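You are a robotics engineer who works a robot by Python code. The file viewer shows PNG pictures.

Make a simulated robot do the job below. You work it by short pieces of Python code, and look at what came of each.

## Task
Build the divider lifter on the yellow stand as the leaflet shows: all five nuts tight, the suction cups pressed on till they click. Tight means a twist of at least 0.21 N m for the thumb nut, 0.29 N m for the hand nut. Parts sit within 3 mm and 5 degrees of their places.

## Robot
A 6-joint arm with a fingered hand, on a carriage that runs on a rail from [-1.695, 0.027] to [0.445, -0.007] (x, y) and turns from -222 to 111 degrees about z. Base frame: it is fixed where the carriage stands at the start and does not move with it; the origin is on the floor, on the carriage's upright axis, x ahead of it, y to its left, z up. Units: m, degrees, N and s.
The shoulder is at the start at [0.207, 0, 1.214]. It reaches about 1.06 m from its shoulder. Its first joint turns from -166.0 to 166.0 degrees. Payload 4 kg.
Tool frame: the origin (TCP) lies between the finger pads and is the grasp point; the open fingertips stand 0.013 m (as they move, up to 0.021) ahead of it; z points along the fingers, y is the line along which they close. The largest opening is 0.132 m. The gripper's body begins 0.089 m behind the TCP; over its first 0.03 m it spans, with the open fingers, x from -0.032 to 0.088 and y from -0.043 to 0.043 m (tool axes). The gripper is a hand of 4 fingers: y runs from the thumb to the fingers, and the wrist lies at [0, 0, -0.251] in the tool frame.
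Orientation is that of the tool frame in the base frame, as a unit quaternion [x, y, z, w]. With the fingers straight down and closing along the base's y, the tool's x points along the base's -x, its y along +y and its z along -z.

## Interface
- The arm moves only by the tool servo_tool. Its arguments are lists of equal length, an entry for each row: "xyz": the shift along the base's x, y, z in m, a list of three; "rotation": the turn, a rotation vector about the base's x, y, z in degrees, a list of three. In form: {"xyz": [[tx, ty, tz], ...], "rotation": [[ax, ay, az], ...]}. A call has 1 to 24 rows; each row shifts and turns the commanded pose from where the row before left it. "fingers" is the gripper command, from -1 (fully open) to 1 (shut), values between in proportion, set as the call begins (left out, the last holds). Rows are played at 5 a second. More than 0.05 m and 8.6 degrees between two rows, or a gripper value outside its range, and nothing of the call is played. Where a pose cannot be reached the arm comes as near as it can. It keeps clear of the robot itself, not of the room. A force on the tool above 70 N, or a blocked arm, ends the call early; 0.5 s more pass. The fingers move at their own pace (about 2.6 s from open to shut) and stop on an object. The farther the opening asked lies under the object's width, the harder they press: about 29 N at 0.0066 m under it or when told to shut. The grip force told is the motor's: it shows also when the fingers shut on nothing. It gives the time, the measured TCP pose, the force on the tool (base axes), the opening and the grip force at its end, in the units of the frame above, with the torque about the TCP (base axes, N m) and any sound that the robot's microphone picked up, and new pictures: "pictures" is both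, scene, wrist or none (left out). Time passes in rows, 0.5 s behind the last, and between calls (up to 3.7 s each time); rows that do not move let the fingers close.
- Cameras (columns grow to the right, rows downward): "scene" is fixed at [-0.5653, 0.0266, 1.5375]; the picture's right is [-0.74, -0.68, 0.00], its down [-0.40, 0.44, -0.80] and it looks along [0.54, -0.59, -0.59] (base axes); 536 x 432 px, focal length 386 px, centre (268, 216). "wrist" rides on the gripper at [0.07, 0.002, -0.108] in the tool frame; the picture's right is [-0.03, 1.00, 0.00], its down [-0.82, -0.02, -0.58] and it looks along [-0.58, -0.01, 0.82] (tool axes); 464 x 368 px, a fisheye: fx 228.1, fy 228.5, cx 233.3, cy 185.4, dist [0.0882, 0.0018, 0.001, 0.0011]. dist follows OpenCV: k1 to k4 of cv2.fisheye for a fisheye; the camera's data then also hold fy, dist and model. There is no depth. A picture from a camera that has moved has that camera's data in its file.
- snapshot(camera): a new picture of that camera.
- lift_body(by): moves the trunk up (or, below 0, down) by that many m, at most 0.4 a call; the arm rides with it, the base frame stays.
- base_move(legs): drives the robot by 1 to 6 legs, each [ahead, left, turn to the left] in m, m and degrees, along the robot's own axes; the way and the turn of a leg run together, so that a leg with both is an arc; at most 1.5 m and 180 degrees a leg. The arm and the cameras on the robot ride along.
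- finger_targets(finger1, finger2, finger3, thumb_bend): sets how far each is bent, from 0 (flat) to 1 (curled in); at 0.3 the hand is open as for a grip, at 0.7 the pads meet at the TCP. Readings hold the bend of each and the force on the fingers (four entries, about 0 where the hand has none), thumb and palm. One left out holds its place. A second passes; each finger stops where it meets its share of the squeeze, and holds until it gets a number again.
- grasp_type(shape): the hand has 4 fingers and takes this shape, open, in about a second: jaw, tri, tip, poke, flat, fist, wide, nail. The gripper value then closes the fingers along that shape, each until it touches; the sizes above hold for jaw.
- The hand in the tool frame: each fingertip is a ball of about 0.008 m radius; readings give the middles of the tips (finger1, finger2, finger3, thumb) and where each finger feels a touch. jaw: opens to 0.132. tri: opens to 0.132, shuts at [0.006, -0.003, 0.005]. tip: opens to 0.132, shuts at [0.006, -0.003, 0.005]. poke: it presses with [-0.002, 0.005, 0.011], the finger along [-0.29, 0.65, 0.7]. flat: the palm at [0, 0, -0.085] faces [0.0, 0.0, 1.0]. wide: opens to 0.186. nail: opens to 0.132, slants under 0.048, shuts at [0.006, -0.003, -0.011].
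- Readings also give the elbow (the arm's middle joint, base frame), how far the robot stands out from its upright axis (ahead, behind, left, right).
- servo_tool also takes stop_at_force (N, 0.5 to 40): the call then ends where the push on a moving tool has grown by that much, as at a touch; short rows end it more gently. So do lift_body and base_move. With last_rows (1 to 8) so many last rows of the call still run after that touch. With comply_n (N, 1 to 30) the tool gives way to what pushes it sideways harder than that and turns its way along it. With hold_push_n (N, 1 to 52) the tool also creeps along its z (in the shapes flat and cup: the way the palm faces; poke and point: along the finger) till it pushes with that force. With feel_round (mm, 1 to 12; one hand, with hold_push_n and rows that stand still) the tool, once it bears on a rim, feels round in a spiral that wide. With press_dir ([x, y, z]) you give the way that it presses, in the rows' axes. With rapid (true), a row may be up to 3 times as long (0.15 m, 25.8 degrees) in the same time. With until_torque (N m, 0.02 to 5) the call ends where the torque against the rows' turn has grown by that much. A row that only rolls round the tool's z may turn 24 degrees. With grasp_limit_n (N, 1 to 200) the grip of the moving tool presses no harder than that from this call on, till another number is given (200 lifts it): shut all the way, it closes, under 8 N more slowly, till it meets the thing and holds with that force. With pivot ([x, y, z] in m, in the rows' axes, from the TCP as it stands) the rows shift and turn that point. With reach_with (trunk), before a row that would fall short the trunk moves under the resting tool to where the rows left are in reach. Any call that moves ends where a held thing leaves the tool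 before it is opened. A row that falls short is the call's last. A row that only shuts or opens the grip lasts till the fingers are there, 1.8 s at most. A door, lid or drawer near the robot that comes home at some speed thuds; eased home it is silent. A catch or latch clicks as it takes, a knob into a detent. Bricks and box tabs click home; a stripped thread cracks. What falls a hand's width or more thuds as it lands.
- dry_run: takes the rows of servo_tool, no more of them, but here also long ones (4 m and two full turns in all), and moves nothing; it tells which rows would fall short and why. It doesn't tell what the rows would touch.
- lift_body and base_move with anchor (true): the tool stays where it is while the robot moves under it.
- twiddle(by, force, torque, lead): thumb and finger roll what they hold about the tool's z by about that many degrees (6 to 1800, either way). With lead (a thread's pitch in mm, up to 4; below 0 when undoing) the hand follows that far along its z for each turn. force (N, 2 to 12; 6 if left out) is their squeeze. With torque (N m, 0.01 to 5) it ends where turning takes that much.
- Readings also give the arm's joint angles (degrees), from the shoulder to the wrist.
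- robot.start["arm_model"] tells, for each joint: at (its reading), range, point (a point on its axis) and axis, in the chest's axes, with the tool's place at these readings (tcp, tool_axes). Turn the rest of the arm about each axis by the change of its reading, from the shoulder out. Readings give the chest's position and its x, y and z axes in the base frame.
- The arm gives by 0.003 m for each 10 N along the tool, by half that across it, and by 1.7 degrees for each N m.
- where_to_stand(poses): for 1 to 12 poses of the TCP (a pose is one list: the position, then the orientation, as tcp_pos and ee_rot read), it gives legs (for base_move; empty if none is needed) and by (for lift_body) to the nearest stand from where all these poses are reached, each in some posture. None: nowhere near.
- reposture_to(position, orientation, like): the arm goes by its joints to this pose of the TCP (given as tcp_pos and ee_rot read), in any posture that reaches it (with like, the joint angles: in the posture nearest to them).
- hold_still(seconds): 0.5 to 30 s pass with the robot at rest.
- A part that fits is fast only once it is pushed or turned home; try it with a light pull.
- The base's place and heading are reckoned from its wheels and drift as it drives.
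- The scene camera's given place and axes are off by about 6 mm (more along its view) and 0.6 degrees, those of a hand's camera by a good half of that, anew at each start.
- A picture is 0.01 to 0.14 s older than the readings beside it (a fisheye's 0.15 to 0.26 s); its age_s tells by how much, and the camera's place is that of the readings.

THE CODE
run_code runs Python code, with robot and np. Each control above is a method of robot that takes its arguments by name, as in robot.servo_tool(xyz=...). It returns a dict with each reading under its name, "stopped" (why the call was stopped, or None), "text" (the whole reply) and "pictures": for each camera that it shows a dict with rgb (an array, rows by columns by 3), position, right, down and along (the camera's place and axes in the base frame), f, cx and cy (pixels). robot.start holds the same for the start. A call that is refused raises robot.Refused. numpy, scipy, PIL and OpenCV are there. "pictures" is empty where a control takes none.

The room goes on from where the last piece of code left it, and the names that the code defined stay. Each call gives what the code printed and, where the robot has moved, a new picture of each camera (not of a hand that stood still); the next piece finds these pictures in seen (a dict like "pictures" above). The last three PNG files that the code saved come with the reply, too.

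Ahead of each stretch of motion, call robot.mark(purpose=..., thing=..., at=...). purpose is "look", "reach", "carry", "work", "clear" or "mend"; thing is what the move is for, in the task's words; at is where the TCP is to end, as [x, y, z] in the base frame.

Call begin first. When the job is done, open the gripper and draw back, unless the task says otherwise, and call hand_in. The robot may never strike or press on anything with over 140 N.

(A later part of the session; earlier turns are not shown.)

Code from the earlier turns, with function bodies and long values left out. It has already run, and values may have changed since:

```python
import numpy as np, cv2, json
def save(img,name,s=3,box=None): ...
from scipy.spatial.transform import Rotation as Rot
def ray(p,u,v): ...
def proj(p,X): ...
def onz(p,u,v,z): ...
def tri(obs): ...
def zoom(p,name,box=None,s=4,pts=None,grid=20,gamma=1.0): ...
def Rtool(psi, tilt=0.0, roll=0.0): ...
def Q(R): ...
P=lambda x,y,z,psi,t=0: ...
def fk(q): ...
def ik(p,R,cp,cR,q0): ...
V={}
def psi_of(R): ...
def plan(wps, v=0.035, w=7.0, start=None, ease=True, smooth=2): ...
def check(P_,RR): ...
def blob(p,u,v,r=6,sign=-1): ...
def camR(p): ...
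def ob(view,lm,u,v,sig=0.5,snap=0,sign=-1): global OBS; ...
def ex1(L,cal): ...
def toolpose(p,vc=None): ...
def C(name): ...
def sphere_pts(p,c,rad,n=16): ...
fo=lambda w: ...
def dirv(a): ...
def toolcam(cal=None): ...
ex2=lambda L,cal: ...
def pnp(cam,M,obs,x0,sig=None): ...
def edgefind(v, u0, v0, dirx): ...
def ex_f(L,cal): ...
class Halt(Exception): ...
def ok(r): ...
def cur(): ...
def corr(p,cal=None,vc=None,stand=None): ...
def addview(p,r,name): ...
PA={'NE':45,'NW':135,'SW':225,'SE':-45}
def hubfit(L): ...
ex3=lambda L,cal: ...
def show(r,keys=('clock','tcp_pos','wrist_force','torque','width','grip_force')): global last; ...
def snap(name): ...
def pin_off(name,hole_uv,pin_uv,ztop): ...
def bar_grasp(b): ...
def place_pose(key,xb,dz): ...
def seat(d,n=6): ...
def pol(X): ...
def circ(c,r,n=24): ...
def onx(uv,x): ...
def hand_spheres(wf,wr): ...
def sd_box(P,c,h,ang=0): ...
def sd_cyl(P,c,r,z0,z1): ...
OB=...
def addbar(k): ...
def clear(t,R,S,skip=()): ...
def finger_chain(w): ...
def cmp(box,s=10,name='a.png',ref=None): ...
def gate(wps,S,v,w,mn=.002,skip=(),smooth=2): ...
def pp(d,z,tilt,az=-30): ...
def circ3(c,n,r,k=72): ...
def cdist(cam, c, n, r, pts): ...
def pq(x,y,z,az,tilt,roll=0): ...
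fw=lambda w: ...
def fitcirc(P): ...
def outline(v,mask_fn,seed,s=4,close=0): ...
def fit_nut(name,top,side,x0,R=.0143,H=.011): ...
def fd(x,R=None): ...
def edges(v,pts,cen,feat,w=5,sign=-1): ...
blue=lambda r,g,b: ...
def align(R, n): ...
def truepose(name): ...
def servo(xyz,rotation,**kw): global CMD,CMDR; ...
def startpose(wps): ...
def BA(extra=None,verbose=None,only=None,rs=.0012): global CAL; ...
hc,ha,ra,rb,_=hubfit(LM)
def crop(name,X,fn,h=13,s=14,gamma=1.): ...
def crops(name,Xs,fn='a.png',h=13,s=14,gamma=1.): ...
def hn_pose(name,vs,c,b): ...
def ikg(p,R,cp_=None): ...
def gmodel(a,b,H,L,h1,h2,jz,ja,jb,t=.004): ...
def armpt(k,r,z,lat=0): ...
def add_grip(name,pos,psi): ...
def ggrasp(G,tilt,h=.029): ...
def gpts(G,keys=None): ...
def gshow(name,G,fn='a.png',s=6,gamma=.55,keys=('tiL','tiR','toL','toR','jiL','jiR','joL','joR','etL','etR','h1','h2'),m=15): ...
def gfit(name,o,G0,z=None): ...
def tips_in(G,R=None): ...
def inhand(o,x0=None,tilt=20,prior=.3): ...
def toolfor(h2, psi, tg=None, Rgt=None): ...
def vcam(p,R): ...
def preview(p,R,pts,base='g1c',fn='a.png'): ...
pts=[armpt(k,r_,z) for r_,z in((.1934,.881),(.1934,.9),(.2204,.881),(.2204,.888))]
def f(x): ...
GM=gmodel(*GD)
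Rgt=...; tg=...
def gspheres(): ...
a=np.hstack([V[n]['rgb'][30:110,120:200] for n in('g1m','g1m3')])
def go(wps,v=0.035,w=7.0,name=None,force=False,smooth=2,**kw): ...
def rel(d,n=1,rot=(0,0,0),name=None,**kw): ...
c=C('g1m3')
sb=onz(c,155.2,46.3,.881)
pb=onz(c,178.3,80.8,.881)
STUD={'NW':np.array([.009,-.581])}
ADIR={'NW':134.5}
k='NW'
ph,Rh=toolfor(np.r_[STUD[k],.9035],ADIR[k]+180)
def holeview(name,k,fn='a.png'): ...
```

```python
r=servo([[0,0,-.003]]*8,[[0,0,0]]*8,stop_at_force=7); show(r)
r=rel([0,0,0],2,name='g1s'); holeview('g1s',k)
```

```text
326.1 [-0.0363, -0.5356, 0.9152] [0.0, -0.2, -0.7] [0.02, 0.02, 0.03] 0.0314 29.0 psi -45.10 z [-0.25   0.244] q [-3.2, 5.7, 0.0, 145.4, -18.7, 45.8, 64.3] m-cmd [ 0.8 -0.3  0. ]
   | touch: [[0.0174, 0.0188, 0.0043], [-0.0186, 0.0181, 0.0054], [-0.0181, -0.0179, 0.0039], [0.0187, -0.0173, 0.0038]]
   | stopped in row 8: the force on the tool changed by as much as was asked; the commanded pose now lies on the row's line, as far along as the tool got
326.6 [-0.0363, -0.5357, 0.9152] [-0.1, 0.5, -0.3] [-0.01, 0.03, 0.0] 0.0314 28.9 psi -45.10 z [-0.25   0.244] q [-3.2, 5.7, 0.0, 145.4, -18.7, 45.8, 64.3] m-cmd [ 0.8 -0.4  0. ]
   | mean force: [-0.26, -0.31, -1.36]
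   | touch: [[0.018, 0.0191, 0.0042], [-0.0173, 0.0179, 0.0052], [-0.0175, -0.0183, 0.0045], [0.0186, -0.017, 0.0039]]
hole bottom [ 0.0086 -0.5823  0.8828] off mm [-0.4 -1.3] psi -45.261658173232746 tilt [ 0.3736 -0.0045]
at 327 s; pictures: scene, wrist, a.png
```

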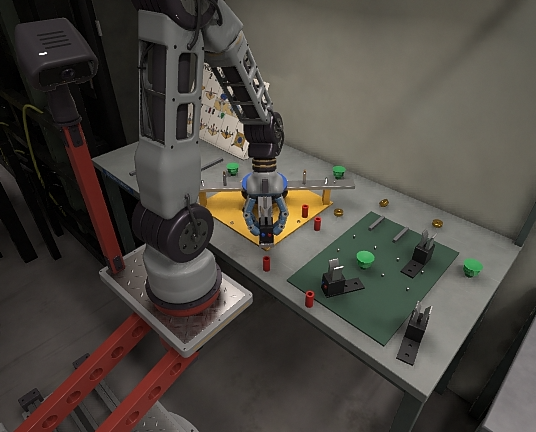

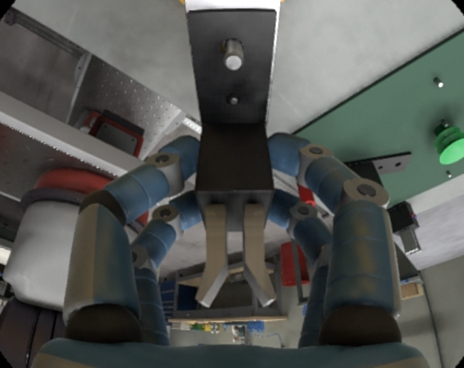

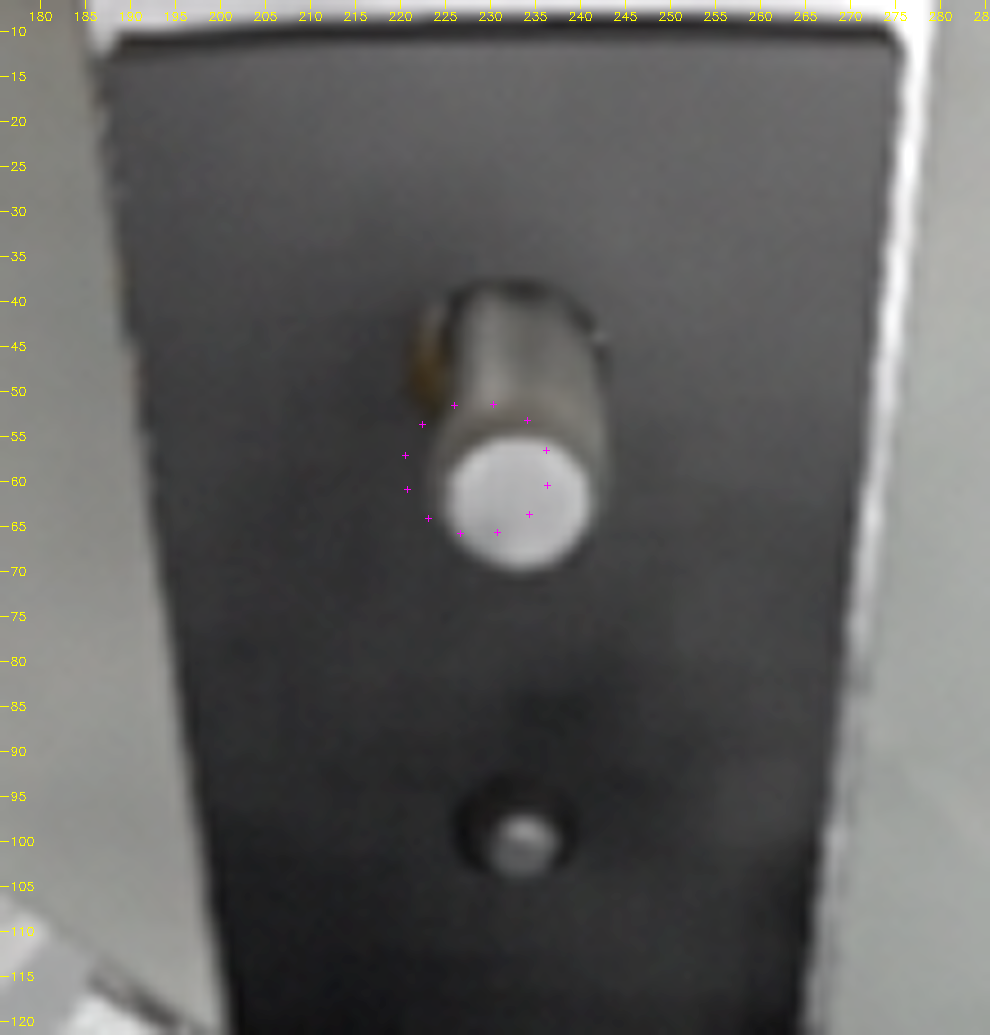

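```python
STUD['NW']=onz(C('g1s'),233.3,62.4,.9)[:2]; print(STUD)
G2=np.array([-.241,-.558,.804,np.radians(-116.4)])
gshow('g1m3',G2,fn='a.png',s=9,keys=('tiL','tiR','toL','toR','jiL','jiR','joL','joR','etL','etR','h1','h2','boL','ebL'))
gshow('g1s',G2,fn='b.png',s=9,keys=('tiL','etL','etR','h1','h2','boL','ebL'))
```

```text
{'NW': array([ 0.0067, -0.5813])}
{'tiL': [398.8, 132.3], 'jiL': [407.8, 169.3], 'tiR': [402.7, 149.6], 'jiR': [409.9, 181.9], 'toL': [362.8, 149.2], 'joL': [386.6, 178.3], 'toR': [369.7, 164.4], 'joR': [390.4, 189.9], 'boL': [349.0, 120.9], 'ebL': [423.2, 83.1], 'etL': [424.9, 85.0], 'etR': [427.5, 104.7], 'h1': [396.4, 110.2], 'h2': [415.5, 100.7]}
{'tiL': [380.4, 188.4], 'boL': [335.3, 164.3], 'ebL': [407.1, 148.8], 'etL': [408.4, 151.0], 'etR': [402.5, 166.6], 'h1': [377.5, 165.2], 'h2': [395.4, 161.3]}
at 327 s; pictures: a.png, b.png
```

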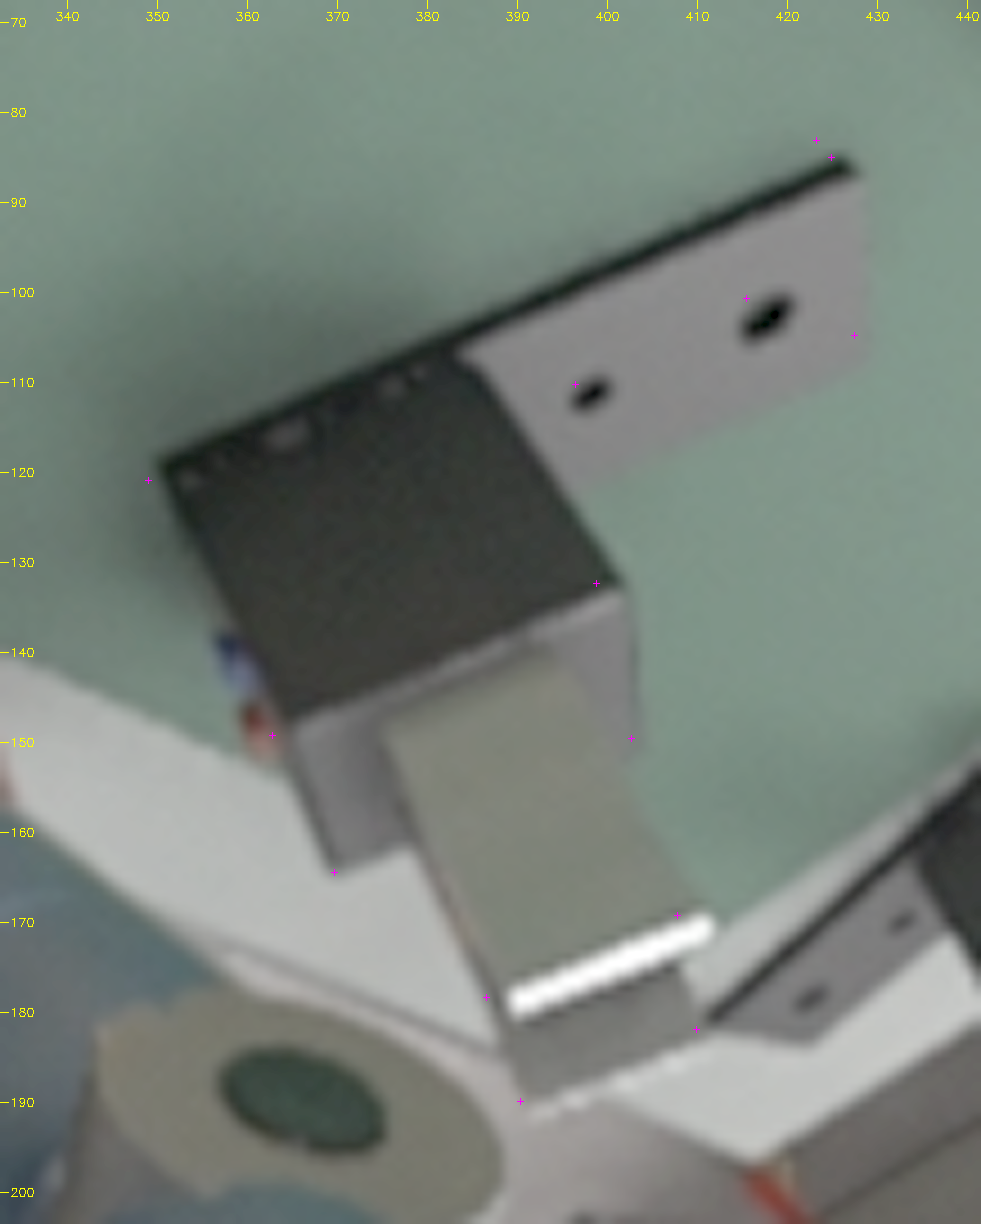

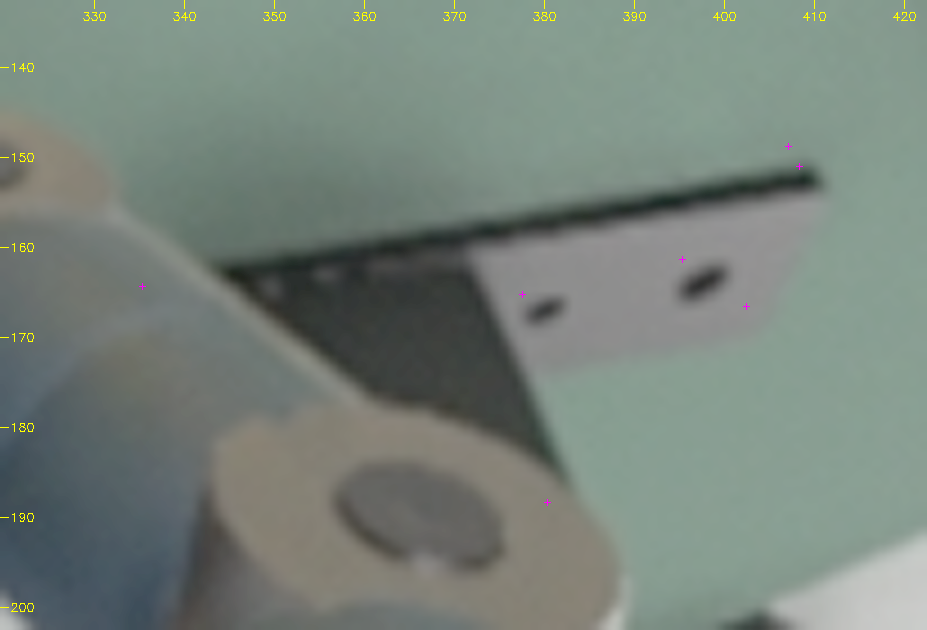

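```python
G2=gfit('g1m3',dict(boL=(350,118.7),ebL=(426.3,84.5),tiL=(401.7,132.7),toL=(364.5,148),toR=(369.7,165),joL=(389,179.3),jiL=(411.7,170.3),etR=(429.5,108),h1=(398.2,111),h2=(417.7,102.6)),G2,z=.803)
add_grip('gNW',np.r_[STUD['NW']+.0653*dirv(134.5)[:2],.882],134.5+180)
add_grip('g2',G2[:3],np.degrees(G2[3]))
OB['sl3']=lambda P: sd_cyl(P,[-.067,-.51],.0105,.8,.838); OB['sl4']=lambda P: sd_cyl(P,[-.224,-.49],.0105,.8,.838); OB['cup3']=lambda P: sd_cyl(P,[-.2513,-.6865],.023,.8,.841)
pg,Rg=ggrasp(G2,0)
p0,R0=cur(); S=hand_spheres(.062,.062)
wps=[(p0+[0,0,.085],R0),(np.array([-.11,-.545,1.005]),Rtool(-68,15)),(np.array([-.21,-.555,.96]),Rtool(-105,4)),(pg+[0,0,.085],Rg)]
gate(wps,S,.03,7,mn=.004,skip=('barNW',))
print(clear(pg,Rg,S)[:5])
robot.mark(purpose='clear',thing='gripper',at=(p0+[0,0,.085]).tolist())
r=ok(rel([0,0,0],1,fingers=fo(.062)))
robot.mark(purpose='reach',thing='gripper',at=pg.tolist())
r=ok(go(wps,v=.03,w=7,name='g2h'))
gshow('g2h',G2,s=7)
```

```text
G [-0.2391 -0.5604  0.807 ] -120.07 res [ 0.5  0.8  0.   0.7  0.  -0.1  0.3  0.3  0.2 -0.4  0.2 -1.  -0.8 -0.5 -0.7 -0.5  0.1  0.1 -0.1 -0.1  2. ]
clearance 0.0057 gNWj row 4 of 16
[(np.float64(0.0135), 'g2b'), (np.float64(0.0165), 'g2j'), (np.float64(0.0265), 'table'), (np.float64(0.0347), 'sl4'), (np.float64(0.0644), 'cup3')]
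328.2 [-0.0363, -0.5357, 0.9152] [0.6, -0.1, 0.8] [0.0, 0.0, 0.0] 0.0619 0.1 psi -45.11 z [-0.249  0.242] q [-3.2, 5.7, 0.0, 145.4, -18.7, 45.8, 64.3] m-cmd [ 0.8 -0.4  0. ]
   | mean force: [-0.07, 0.15, 0.26]
331.9 [-0.2384, -0.5605, 0.9246] [-0.4, -0.4, 0.2] [0.03, 0.0, 0.01] 0.0619 0.1 psi -120.77 z [-0.003 -0.002] q [43.8, 8.5, 0.0, 135.4, 0.0, 35.8, 77.9] m-cmd [ 0.5 -0.1 -0.6]
   | mean force: [-0.41, -0.05, -0.42]
   err mm [ 0.7 -0.1 -0.9]
{'tiL': [210.2, 110.7], 'jiL': [210.1, 147.0], 'tiR': [255.4, 109.1], 'jiR': [256.5, 145.5], 'toL': [214.6, 160.7], 'joL': [213.3, 178.5], 'toR': [254.9, 159.4], 'joR': [255.9, 177.2], 'etL': [210.2, 32.6], 'etR': [250.6, 31.0], 'h1': [232.3, 79.4], 'h2': [231.1, 49.4]}
at 332 s; pictures: scene, wrist, a.png
```

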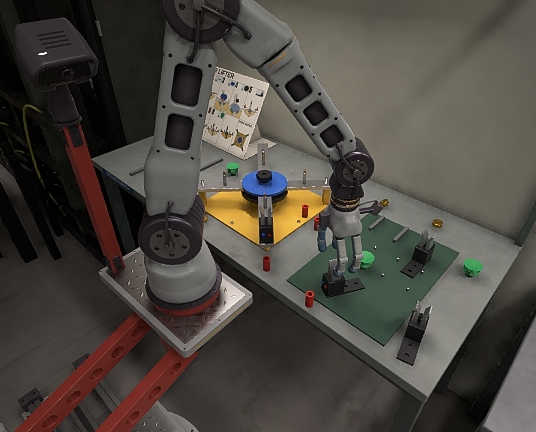

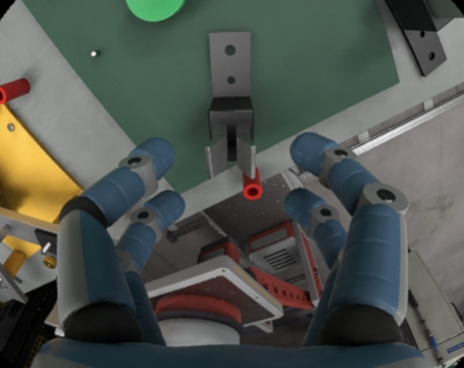

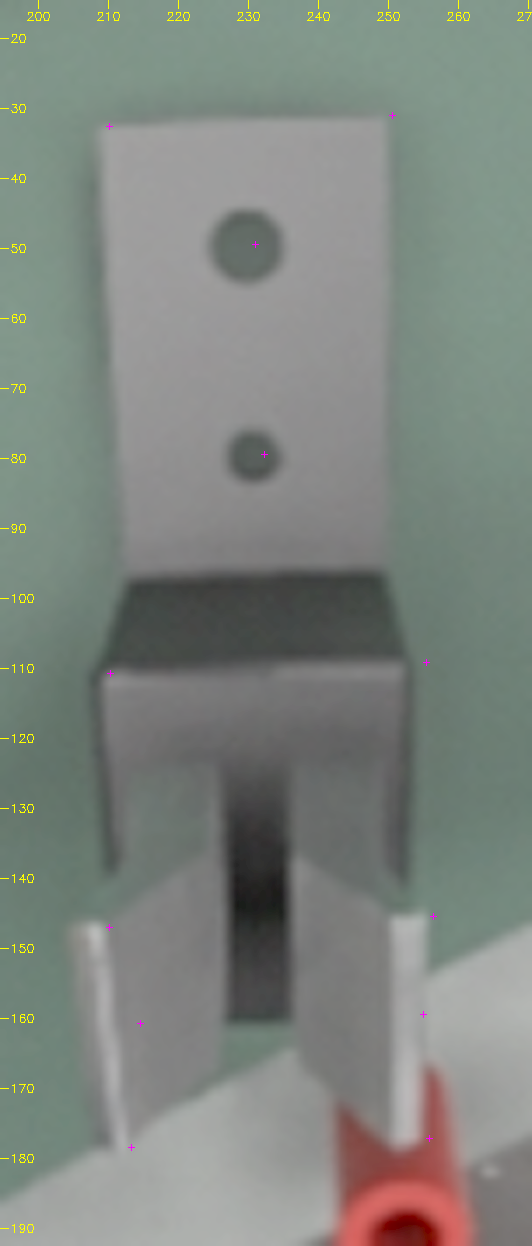

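```python
G2n=gfit('g2h',dict(tiL=(207.5,110.7),tiR=(253.2,109.2),jiL=(206.8,146.5),jiR=(253,145.2),joL=(210.7,179),joR=(252,178.3),h1=(230.8,79.7),h2=(229.6,49.7),etL=(208.7,32.3),etR=(249.8,31)),G2,z=.804)
print('sl4',onz(C('g2h'),252.5,191.5,.8375))
pg,Rg=ggrasp(G2n,0)
r=ok(go([(pg,Rg)],v=.018,name='g2g'))
gshow('g2g',G2n,s=4)
```

```text
G [-0.2372 -0.5613  0.8067] -120.81 res [ 0.4 -0.1 -0.2  0.2  0.2  0.3  0.2  0.6 -0.8 -0.7  0.5 -0.9 -0.3 -0.1  0.  -0.1  0.3  0.3 -0.5  0.4  1.4]
sl4 [-0.2187 -0.4911  0.8375]
333.8 [-0.2373, -0.5602, 0.8437] [0.5, -0.1, 0.7] [0.0, -0.02, -0.03] 0.0619 0.0 psi -120.67 z [-0.004 -0.   ] q [43.6, 19.8, 0.0, 138.9, -0.1, 21.1, 78.1] m-cmd [0.1 0.8 2.2]
   | mean force: [0.04, 0.51, 0.15]
   err mm [-0.1  1.1  3.5]
{'tiL': [191.7, 160.8], 'jiL': [185.8, 252.9], 'tiR': [267.7, 159.0], 'jiR': [272.6, 251.8], 'toL': [201.9, 228.9], 'joL': [195.6, 288.5], 'toR': [262.7, 227.9], 'joR': [267.0, 287.8], 'etL': [195.1, 26.6], 'etR': [260.0, 24.5], 'h1': [229.8, 100.1], 'h2': [228.3, 53.4]}
at 334 s; pictures: scene, wrist, a.png
```

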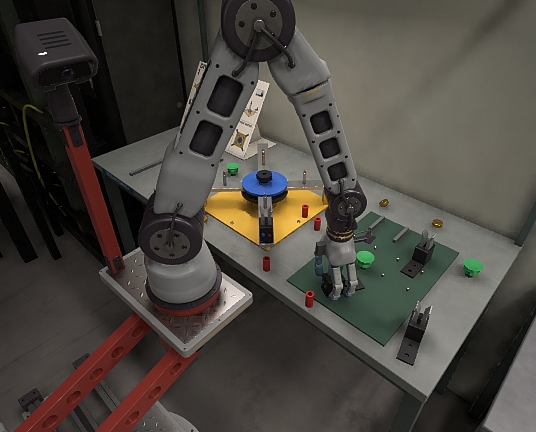

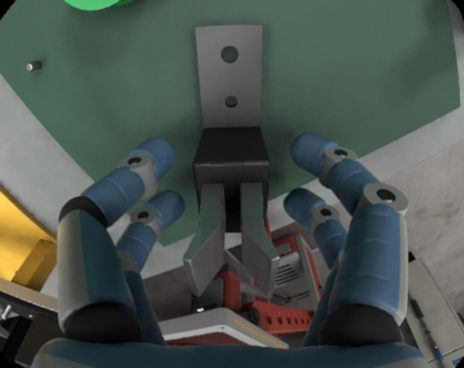

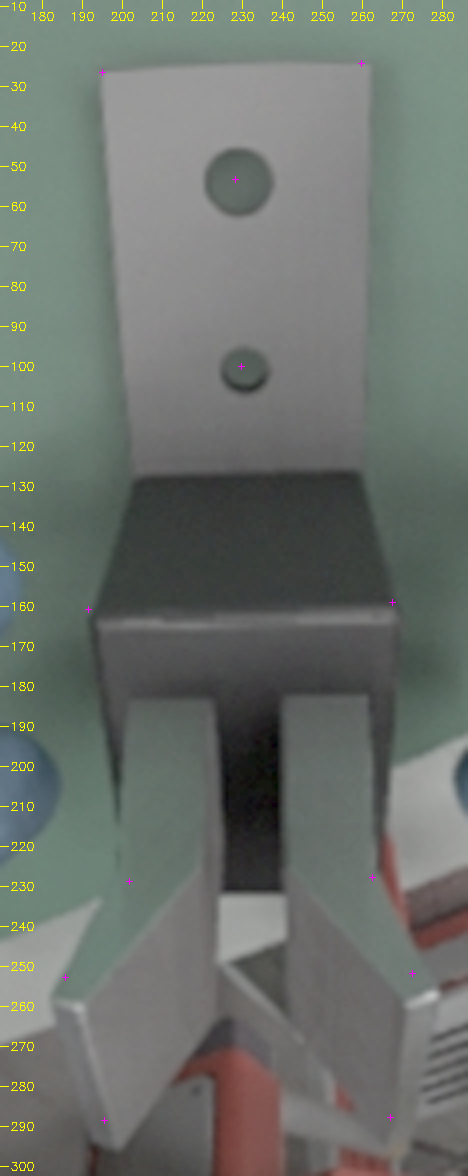

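```python
G2g=gfit('g2g',dict(tiL=(192.3,163.3),tiR=(269.5,161.5),jiL=(186.7,259),jiR=(275,257.3),h1=(230.7,101),h2=(229.2,53.9),etL=(195,26.3),etR=(262.3,24.3)),G2n)
tips_in(G2g)
def xoff(G):
    p,R=cur(); return Rot.from_euler('z',-G[3]).apply(p+R@[0,0,.0045]-G[:3])
e=xoff(G2g)
if abs(e[0])<.0016 and abs(e[1])<.003:
    r=ok(rel([0,0,0],1,fingers=1)); r=ok(rel([0,0,0],2,name='g2c'))
    zoom(V['g2c'],'a.png',(170,10,300,300),4,grid=10,gamma=.55)
```

```text
G [-0.2377 -0.561   0.809 ] -120.82 res [-0.   0.   0.1  0.1 -0.2 -0.4  0.2  0.1  0.   0.1  0.1 -0.2  0.5  0.1 -0.7  0.1  1.1]
tip pair 0.018 [17.2 -0.1 30.2]
tip pair -0.018 [-18.8  -0.2  30.1]
335.7 [-0.2372, -0.559, 0.8405] [-0.2, 0.1, 0.0] [-0.02, -0.01, 0.04] 0.0309 29.0 psi -120.67 z [-0.004 -0.   ] q [43.6, 19.9, 0.0, 138.9, -0.1, 21.0, 78.1] m-cmd [ 0.2  2.  -1. ]
   | mean force: [-0.06, -0.03, 0.22]
   | touch: [[0.0176, 0.018, 0.005], [-0.0177, 0.0186, 0.005], [-0.0182, -0.0173, 0.0048], [0.0174, -0.0183, 0.0054]]
336.2 [-0.2372, -0.559, 0.8405] [0.8, 0.0, 0.7] [0.02, 0.0, 0.01] 0.0309 29.0 psi -120.67 z [-0.004 -0.   ] q [43.6, 19.9, 0.0, 138.9, -0.1, 21.0, 78.1] m-cmd [ 0.2  2.  -1. ]
   | mean force: [-0.02, -0.14, -0.1]
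   | touch: [[0.0175, 0.0184, 0.0057], [-0.0179, 0.0187, 0.0048], [-0.0177, -0.0171, 0.005], [0.0179, -0.0175, 0.0044]]
at 336 s; pictures: scene, wrist, a.png
```

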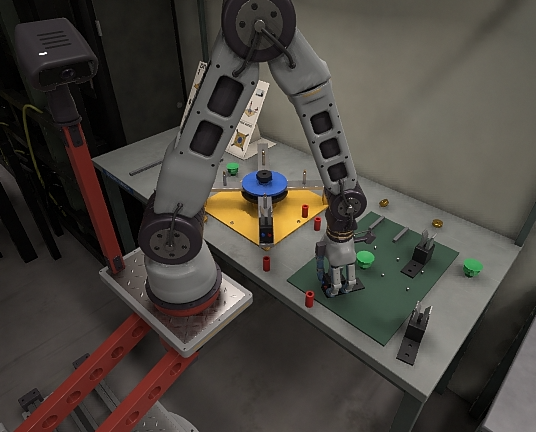

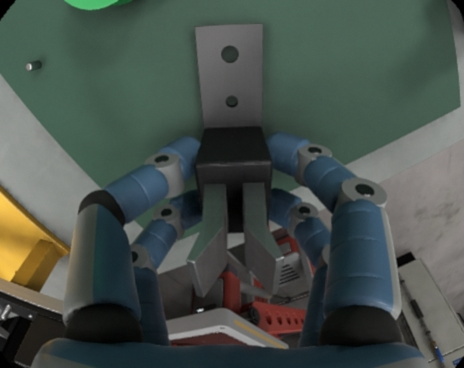

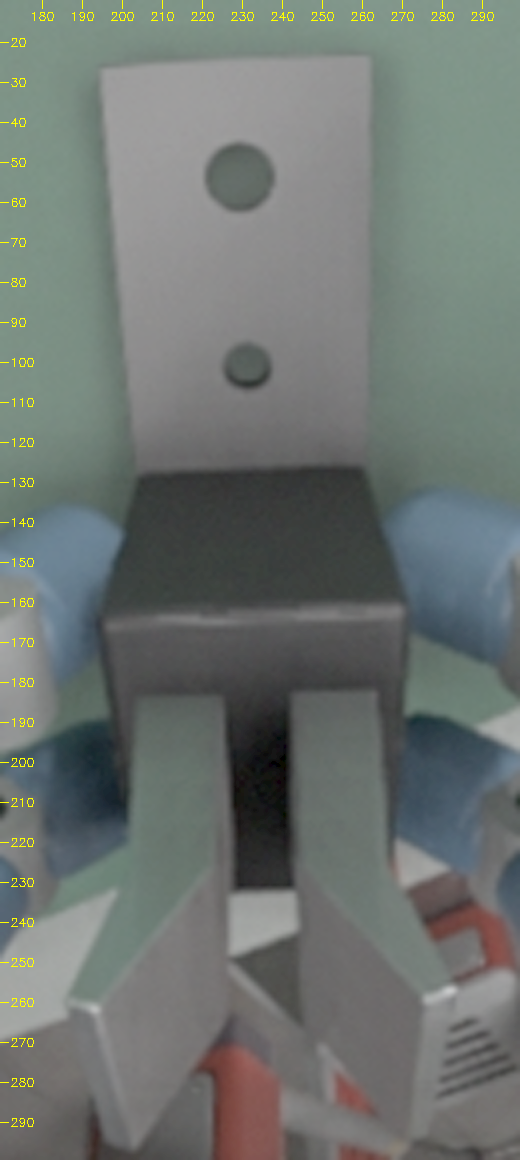

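```python
tg,Rgt=inhand(dict(tiL=(194.7,163.5),tiR=(271.6,161.5),jiL=(190,259.7),jiR=(279.7,257.3),h1=(231.3,101),h2=(229.5,53.7),etL=(194.7,26.5),etR=(262,23.7)),tilt=0,prior=2)
for n in('g2b','g2j'): OB.pop(n,None)
k='SW'; STUD[k]=armpt(k,.1953,0)[:2]; ADIR[k]=PA[k]+ha
ph,Rh=toolfor(np.r_[STUD[k],.909],ADIR[k]+180); print(ph)
S=np.vstack([hand_spheres(.031,.031),gspheres()])
p0,R0=cur()
wps=[(p0+[0,0,.05],R0),(np.array([-.20,-.64,.935]),Rtool(-80)),(np.array([-.13,-.77,.955]),Rtool(-25)),(ph+[-.025,.02,.012],Rtool(30)),(ph+[0,0,.005],Rh),(ph,Rh)]
gate(wps,S,.03,8,mn=.004,skip=('table',))
robot.mark(purpose='carry',thing='gripper',at=(ph-[0,0,.027]).tolist())
r=ok(go(wps,v=.03,w=8,name='g2p'))
holeview('g2p',k)
```

```text
in hand: d mm [1.1 0.4 0.5] rot [ 0.55 -0.11 -0.48] res [-0.6  0.3  0.1 -0.2  0.2  0.  -0.5  0.1  0.2 -0.   0.2 -0.2  0.9 -0.2 -0.2  0.1]
[-0.0439 -0.9039  0.943 ]
clearance 0.006 studSW row 23 of 24
342.2 [-0.0423, -0.9037, 0.9418] [0.9, -0.4, -1.6] [-0.01, 0.03, 0.0] 0.0311 28.9 psi 43.33 z [0.01  0.002] q [5.6, 34.5, 0.0, 89.5, 0.7, 56.1, -48.3] m-cmd [ 0.9 -0.3 -1. ]
   | mean force: [0.0, 0.11, -2.32]
   | touch: [[0.0185, 0.0188, 0.0042], [-0.0187, 0.0194, 0.0041], [-0.0184, -0.0167, 0.0053], [0.0189, -0.0166, 0.0038]]
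   err mm [ 1.6  0.2 -1.2]
hole bottom [ 0.0062 -0.858   0.9082] off mm [2.  0.1] psi 43.8032307665683 tilt [-0.1131 -0.4311]
at 342 s; pictures: scene, wrist, a.png
```

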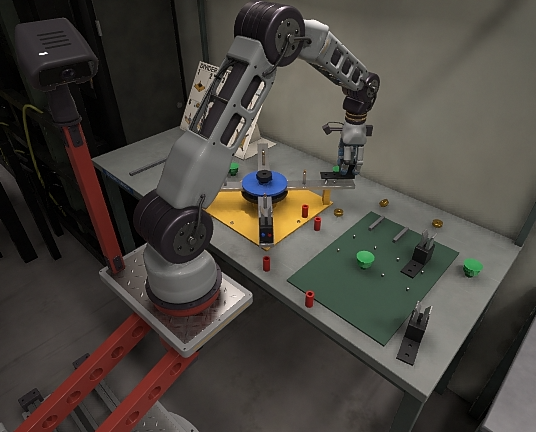

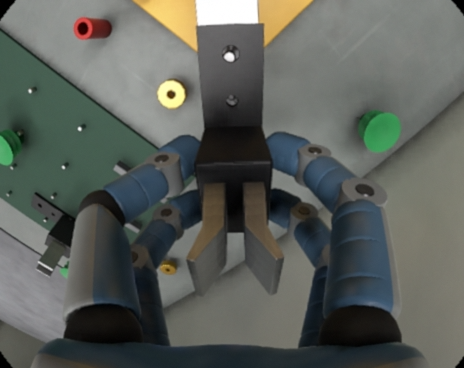

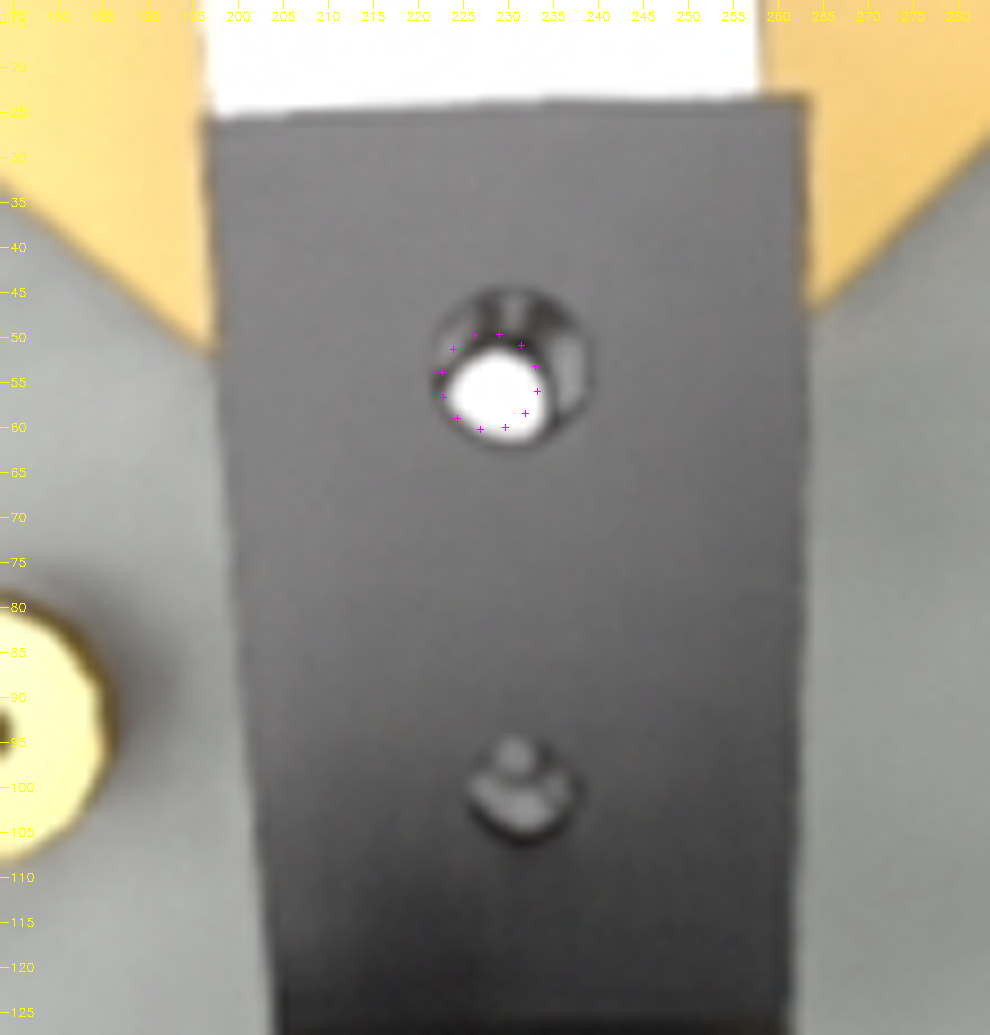

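```python
def holeerr(name,h2,h1,st,pin):
    c=C(name); p,R=cur(); zt=(p+R@(tg+Rgt@GM['h2']))[2]
    H2=onz(c,*h2,zt);H1=onz(c,*h1,zt); s=onz(c,*st,.9)
    print('hole top z',zt,'stud',s,'d2 mm',np.round((s-H2)[:2]*1e3,1))
    if pin is not None:
        q=onz(c,*pin,.888); a=np.degrees(np.arctan2(*(q-s)[1::-1])-np.arctan2(*(H1-H2)[1::-1])); print('d1 mm',np.round((q-H1)[:2]*1e3,1),'dpsi',a,np.linalg.norm((q-s)[:2]),np.linalg.norm(H1-H2))
    return (s-H2)[:2]
d=holeerr('g2p',(230.6,53.4),(231.7,100.5),(228.8,57.0),(230.8,96.3))
c=C('g2p'); print([onz(c,*uv,.882) for uv in[(195.6,14),(197,25),(257.5,14),(258,23)]])
print('nut2',onz(c,171.5,94,.816),'sl2',onz(c,82,29,.8375),'cup2',onz(c,381.5,132.5,.838))
```

```text
hole top z 0.9122284205968934 stud [ 0.0037 -0.8593  0.9   ] d2 mm [-2.8 -0.9]
d1 mm [-2.7 -1.5] dpsi 1.0125760028735633 0.02701631628361265 0.026679644787924534
[array([ 0.01  , -0.8252,  0.882 ]), array([ 0.0051, -0.8304,  0.882 ]), array([ 0.036 , -0.8547,  0.882 ]), array([ 0.032 , -0.8589,  0.882 ])]
nut2 [-0.0651 -0.8415  0.816 ] sl2 [-0.0593 -0.7392  0.8375] cup2 [ 0.0608 -1.0246  0.838 ]
at 342 s; pictures: none, as the robot has not moved
```

```python
def gcorr(d,dpsi,dz,name):
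    p,R=cur(); arm=R@(tg+Rgt@GM['h2']); sh=np.r_[d,dz]-np.cross([0,0,np.radians(dpsi)],arm)
    return ok(rel(sh,2,rot=(0,0,dpsi),name=name))
gcorr(d,.8,-.005,'g2q'); STUD[k]=np.array([.0037,-.8593]); holeview('g2q',k)
```

```text
343.1 [-0.0448, -0.9054, 0.9375] [-0.3, -0.7, -2.9] [0.02, 0.02, -0.02] 0.0311 29.7 psi 44.05 z [0.01  0.002] q [5.7, 35.1, 0.0, 89.3, 0.6, 55.7, -49.3] m-cmd [ 0.6 -0.4 -0.3]
   | mean force: [0.01, -0.09, -2.49]
   | touch: [[0.0184, 0.0188, 0.0045], [-0.0185, 0.0196, 0.0039], [-0.0184, -0.017, 0.0046], [0.0185, -0.0169, 0.0043]]
hole bottom [ 0.0031 -0.8591  0.9039] off mm [-0.6  0.2] psi 44.5268436073209 tilt [-0.1082 -0.4289]
at 343 s; pictures: scene, wrist, a.png
```

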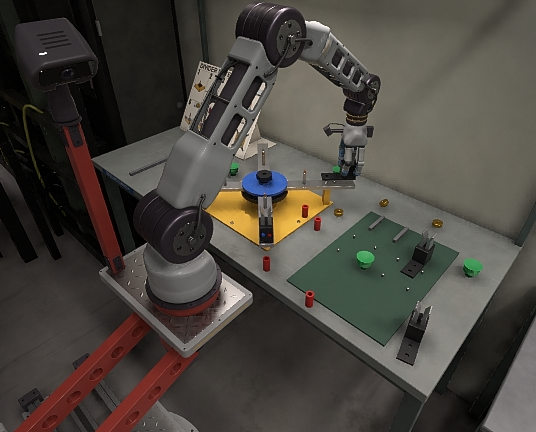

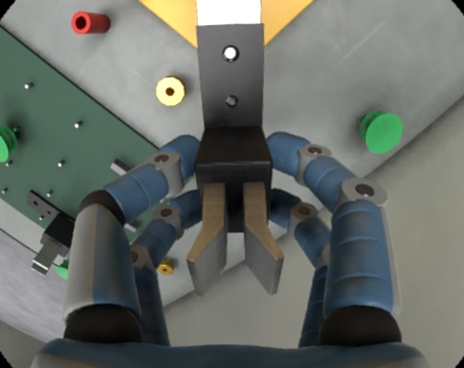

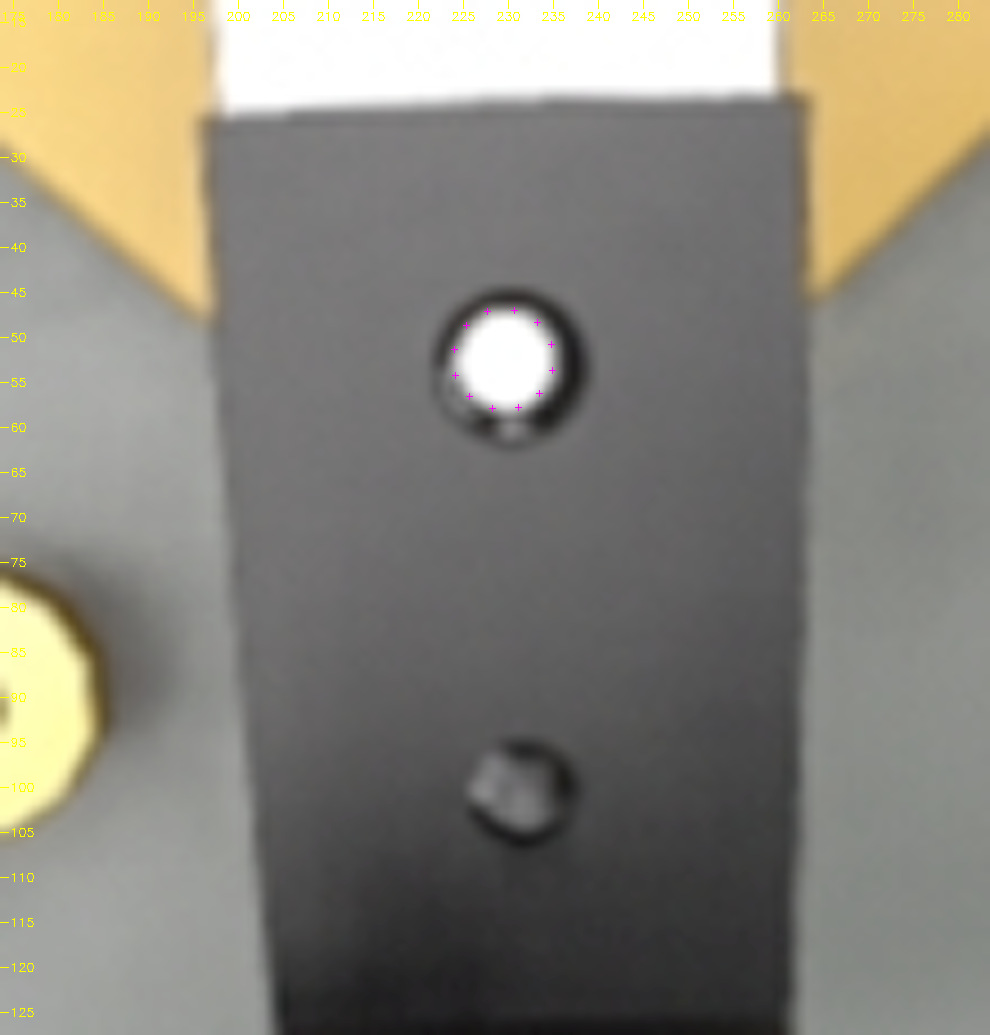

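```python
r=servo([[0,0,-.003]]*9,[[0,0,0]]*9,stop_at_force=7); show(r)
r=rel([0,0,0],2,name='g2s'); holeview('g2s',k)
G3=np.array([-.353,-.83,.806,np.radians(90)])
gshow('g2q',G3,fn='b.png',s=10,keys=('tiL','tiR','toL','toR','jiL','jiR','joL','joR','etL','etR','h1','h2','boL','ebL'))
```

```text
345.5 [-0.0464, -0.9048, 0.9169] [1.2, 0.9, 1.1] [0.01, 0.0, 0.0] 0.0312 28.8 psi 44.05 z [0.01  0.002] q [5.9, 36.4, 0.0, 90.4, 0.7, 53.3, -49.5] m-cmd [ 0.4 -0.3  0. ]
   | touch: [[0.018, 0.0188, 0.0047], [-0.0183, 0.0189, 0.0034], [-0.0179, -0.017, 0.0049], [0.0195, -0.0175, 0.0038]]
   | stopped in row 9: the force on the tool changed by as much as was asked; the commanded pose now lies on the row's line, as far along as the tool got
346.0 [-0.0463, -0.9047, 0.9169] [1.6, 1.5, 1.6] [0.0, 0.01, -0.06] 0.0308 29.0 psi 44.05 z [0.01  0.002] q [5.9, 36.4, 0.0, 90.4, 0.7, 53.3, -49.4] m-cmd [ 0.5 -0.2  0. ]
   | mean force: [1.61, 0.82, 0.42]
   | touch: [[0.0184, 0.0189, 0.0052], [-0.0175, 0.019, 0.004], [-0.0183, -0.0167, 0.0055], [0.0175, -0.0173, 0.0041]]
hole bottom [ 0.0016 -0.8584  0.8833] off mm [-2.1  0.9] psi 44.5268436073209 tilt [-0.1082 -0.4289]
{'tiL': [46.6, 246.6], 'jiL': [38.1, 271.7], 'tiR': [50.0, 236.4], 'jiR': [40.2, 264.3], 'toL': [70.5, 260.7], 'joL': [51.9, 279.5], 'toR': [75.4, 251.6], 'joR': [54.9, 272.7], 'boL': [83.5, 238.5], 'ebL': [33.3, 206.5], 'etL': [31.9, 208.0], 'etR': [34.9, 196.0], 'h1': [54.5, 216.4], 'h2': [41.0, 207.4]}
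at 346 s; pictures: scene, wrist, a.png, b.png
```

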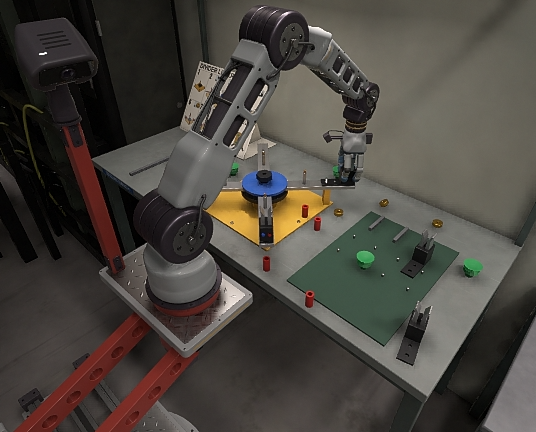

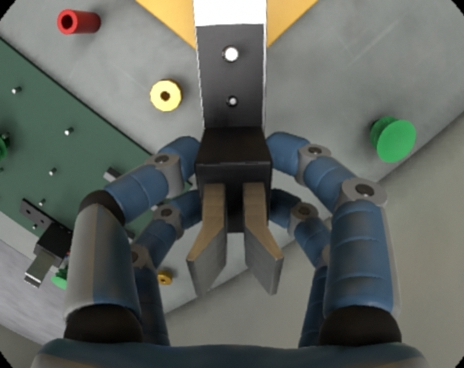

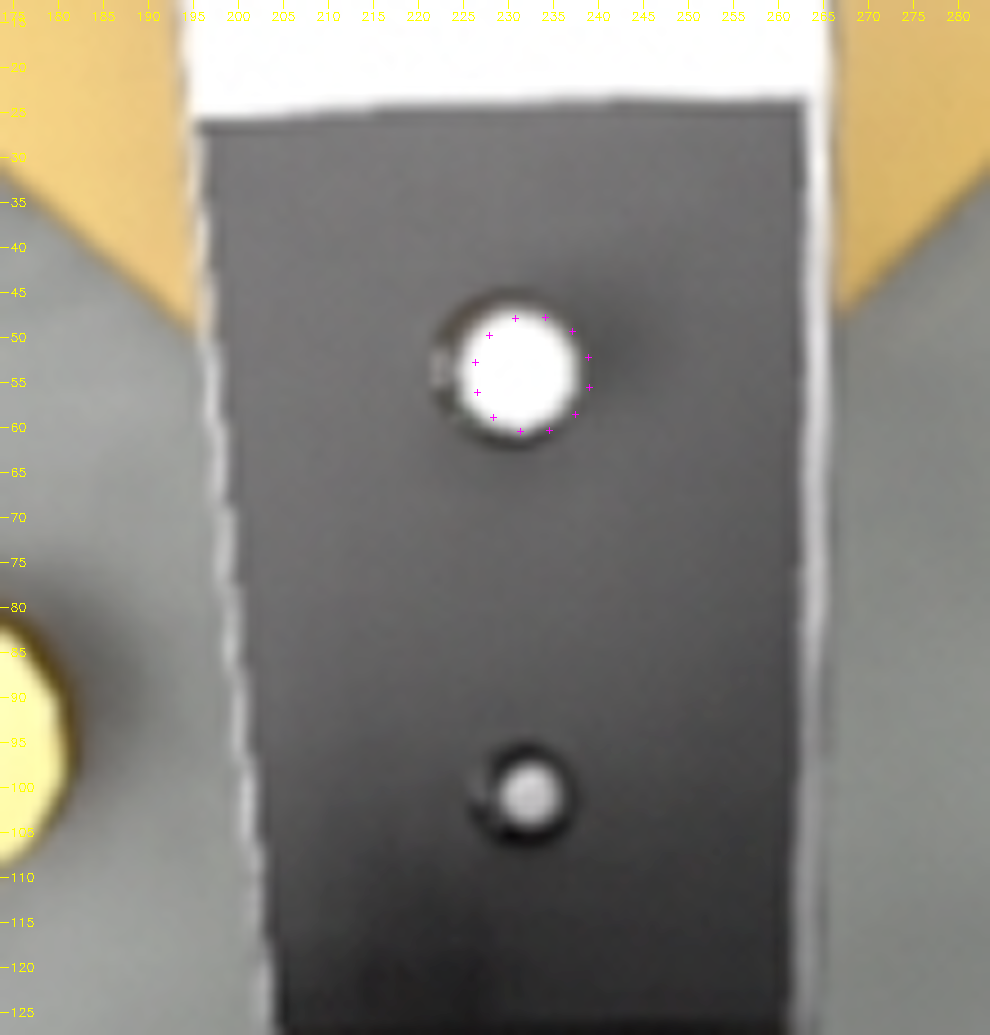

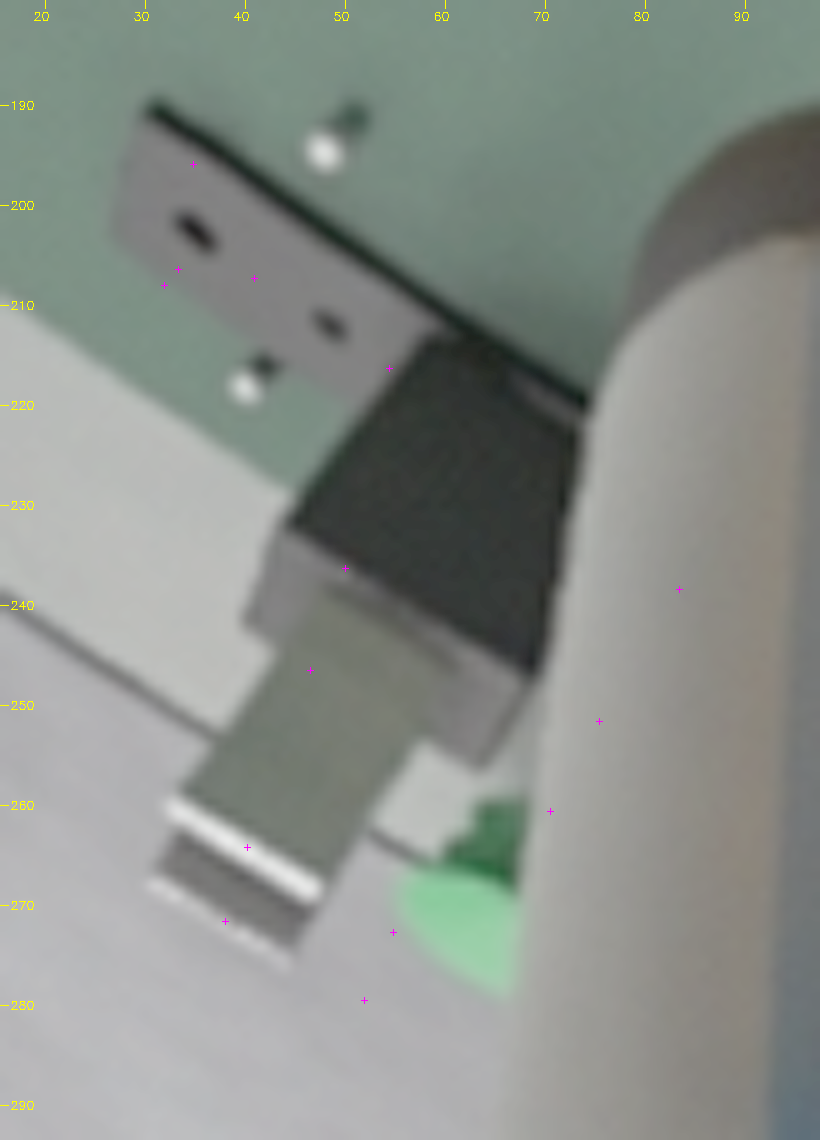

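```python
STUD['SW']=.5*(STUD['SW']+onz(C('g2s'),231,53.8,.9)[:2]); print(STUD)
G3=gfit('g2q',dict(ebR=(31,189.3),etL=(26.5,203),tiR=(44.2,232),tiL=(39.5,242),toR=(68.8,247.5),toL=(63.5,257),jiR=(32,259.5),joR=(47.5,269),jiL=(30.5,267.5),joL=(44.5,276),h1=(48.3,211.7),h2=(35.3,202.4)),G3,z=.806)
add_grip('gSW',np.r_[STUD['SW']+.0653*dirv(224.5)[:2],.882],44.5)
add_grip('g3',G3[:3],np.degrees(G3[3]))
pg,Rg=ggrasp(G3,0)
p0,R0=cur(); S=hand_spheres(.062,.062)
wps=[(p0+[0,0,.075],R0),(np.array([-.10,-.89,1.003]),Rtool(52)),(np.array([-.29,-.835,.955]),Rtool(82)),(pg+[0,0,.085],Rg)]
gate(wps,S,.03,7,mn=.004,skip=('barSW',))
robot.mark(purpose='clear',thing='gripper',at=(p0+[0,0,.08]).tolist())
r=ok(rel([0,0,0],1,fingers=fo(.062)))
robot.mark(purpose='reach',thing='gripper',at=pg.tolist())
r=ok(go(wps,v=.03,w=7,name='g3h'))
gshow('g3h',G3,s=7,m=30)
```

```text
{'NW': array([ 0.0067, -0.5813]), 'SW': array([ 0.0035, -0.8589])}
G [-0.3518 -0.818   0.8066] 88.2 res [-0.2  0.  -0.5 -0.2 -0.7 -0.1  0.3  0.1 -0.1  0.4  0.1 -0.1  0.9  0.3  0.  -0.3  0.1 -0.2 -0.1 -0.5  0.2  0.1 -0.2  0.1  0.3]
clearance 0.0014 gSWj row 3 of 16
Traceback (most recent call last):
  File "code137", line 8, in <module>
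    gate(wps,S,.03,7,mn=.004,skip=('barSW',))
    ~~~~^^^^^^^^^^^^^^^^^^^^^^^^^^^^^^^^^^^^^
  File "code57", line 6, in gate
    if m[0]<mn: raise Halt('clearance')
                ^^^^^^^^^^^^^^^^^^^^^^^
Halt: clearance
at 346 s; pictures: none, as the robot has not moved
```

```python
wps=[(p0+[0,0,.092],R0),(np.array([-.11,-.895,1.008]),Rtool(50)),(np.array([-.29,-.83,.955]),Rtool(80)),(pg+[0,0,.085],Rg)]
gate(wps,S,.03,7,mn=.004,skip=('barSW',))
robot.mark(purpose='clear',thing='gripper',at=(p0+[0,0,.09]).tolist())
r=ok(rel([0,0,0],1,fingers=fo(.062)))
robot.mark(purpose='reach',thing='gripper',at=pg.tolist())
r=ok(go(wps,v=.03,w=7,name='g3h'))
gshow('g3h',G3,s=6,m=30)
```

```text
clearance 0.01 gSWj row 2 of 16
347.6 [-0.0467, -0.9049, 0.9167] [-0.5, 0.0, 1.2] [0.01, -0.01, 0.0] 0.0617 0.2 psi 44.05 z [0.01  0.002] q [5.9, 36.4, 0.0, 90.3, 0.7, 53.3, -49.5] m-cmd [ 0.1 -0.4 -0.2]
   | mean force: [0.75, 0.28, 0.53]
351.3 [-0.3505, -0.8182, 0.9231] [0.1, 0.1, 0.1] [0.02, -0.01, -0.01] 0.0619 0.0 psi 87.89 z [-0.001  0.001] q [35.0, 38.5, 0.0, 85.4, -0.3, 56.1, -122.0] m-cmd [ 0.9 -0.1 -1.4]
   | mean force: [-0.53, -0.22, 0.38]
   err mm [ 1.3 -0.2 -2. ]
{'tiL': [207.2, 111.7], 'jiL': [205.9, 148.9], 'tiR': [252.9, 110.4], 'jiR': [252.8, 147.8], 'toL': [211.5, 162.0], 'joL': [209.2, 180.5], 'toR': [252.2, 161.1], 'joR': [252.2, 179.6], 'etL': [208.3, 32.7], 'etR': [249.2, 31.2], 'h1': [230.3, 80.0], 'h2': [229.3, 49.7]}
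at 351 s; pictures: scene, wrist, a.png
```

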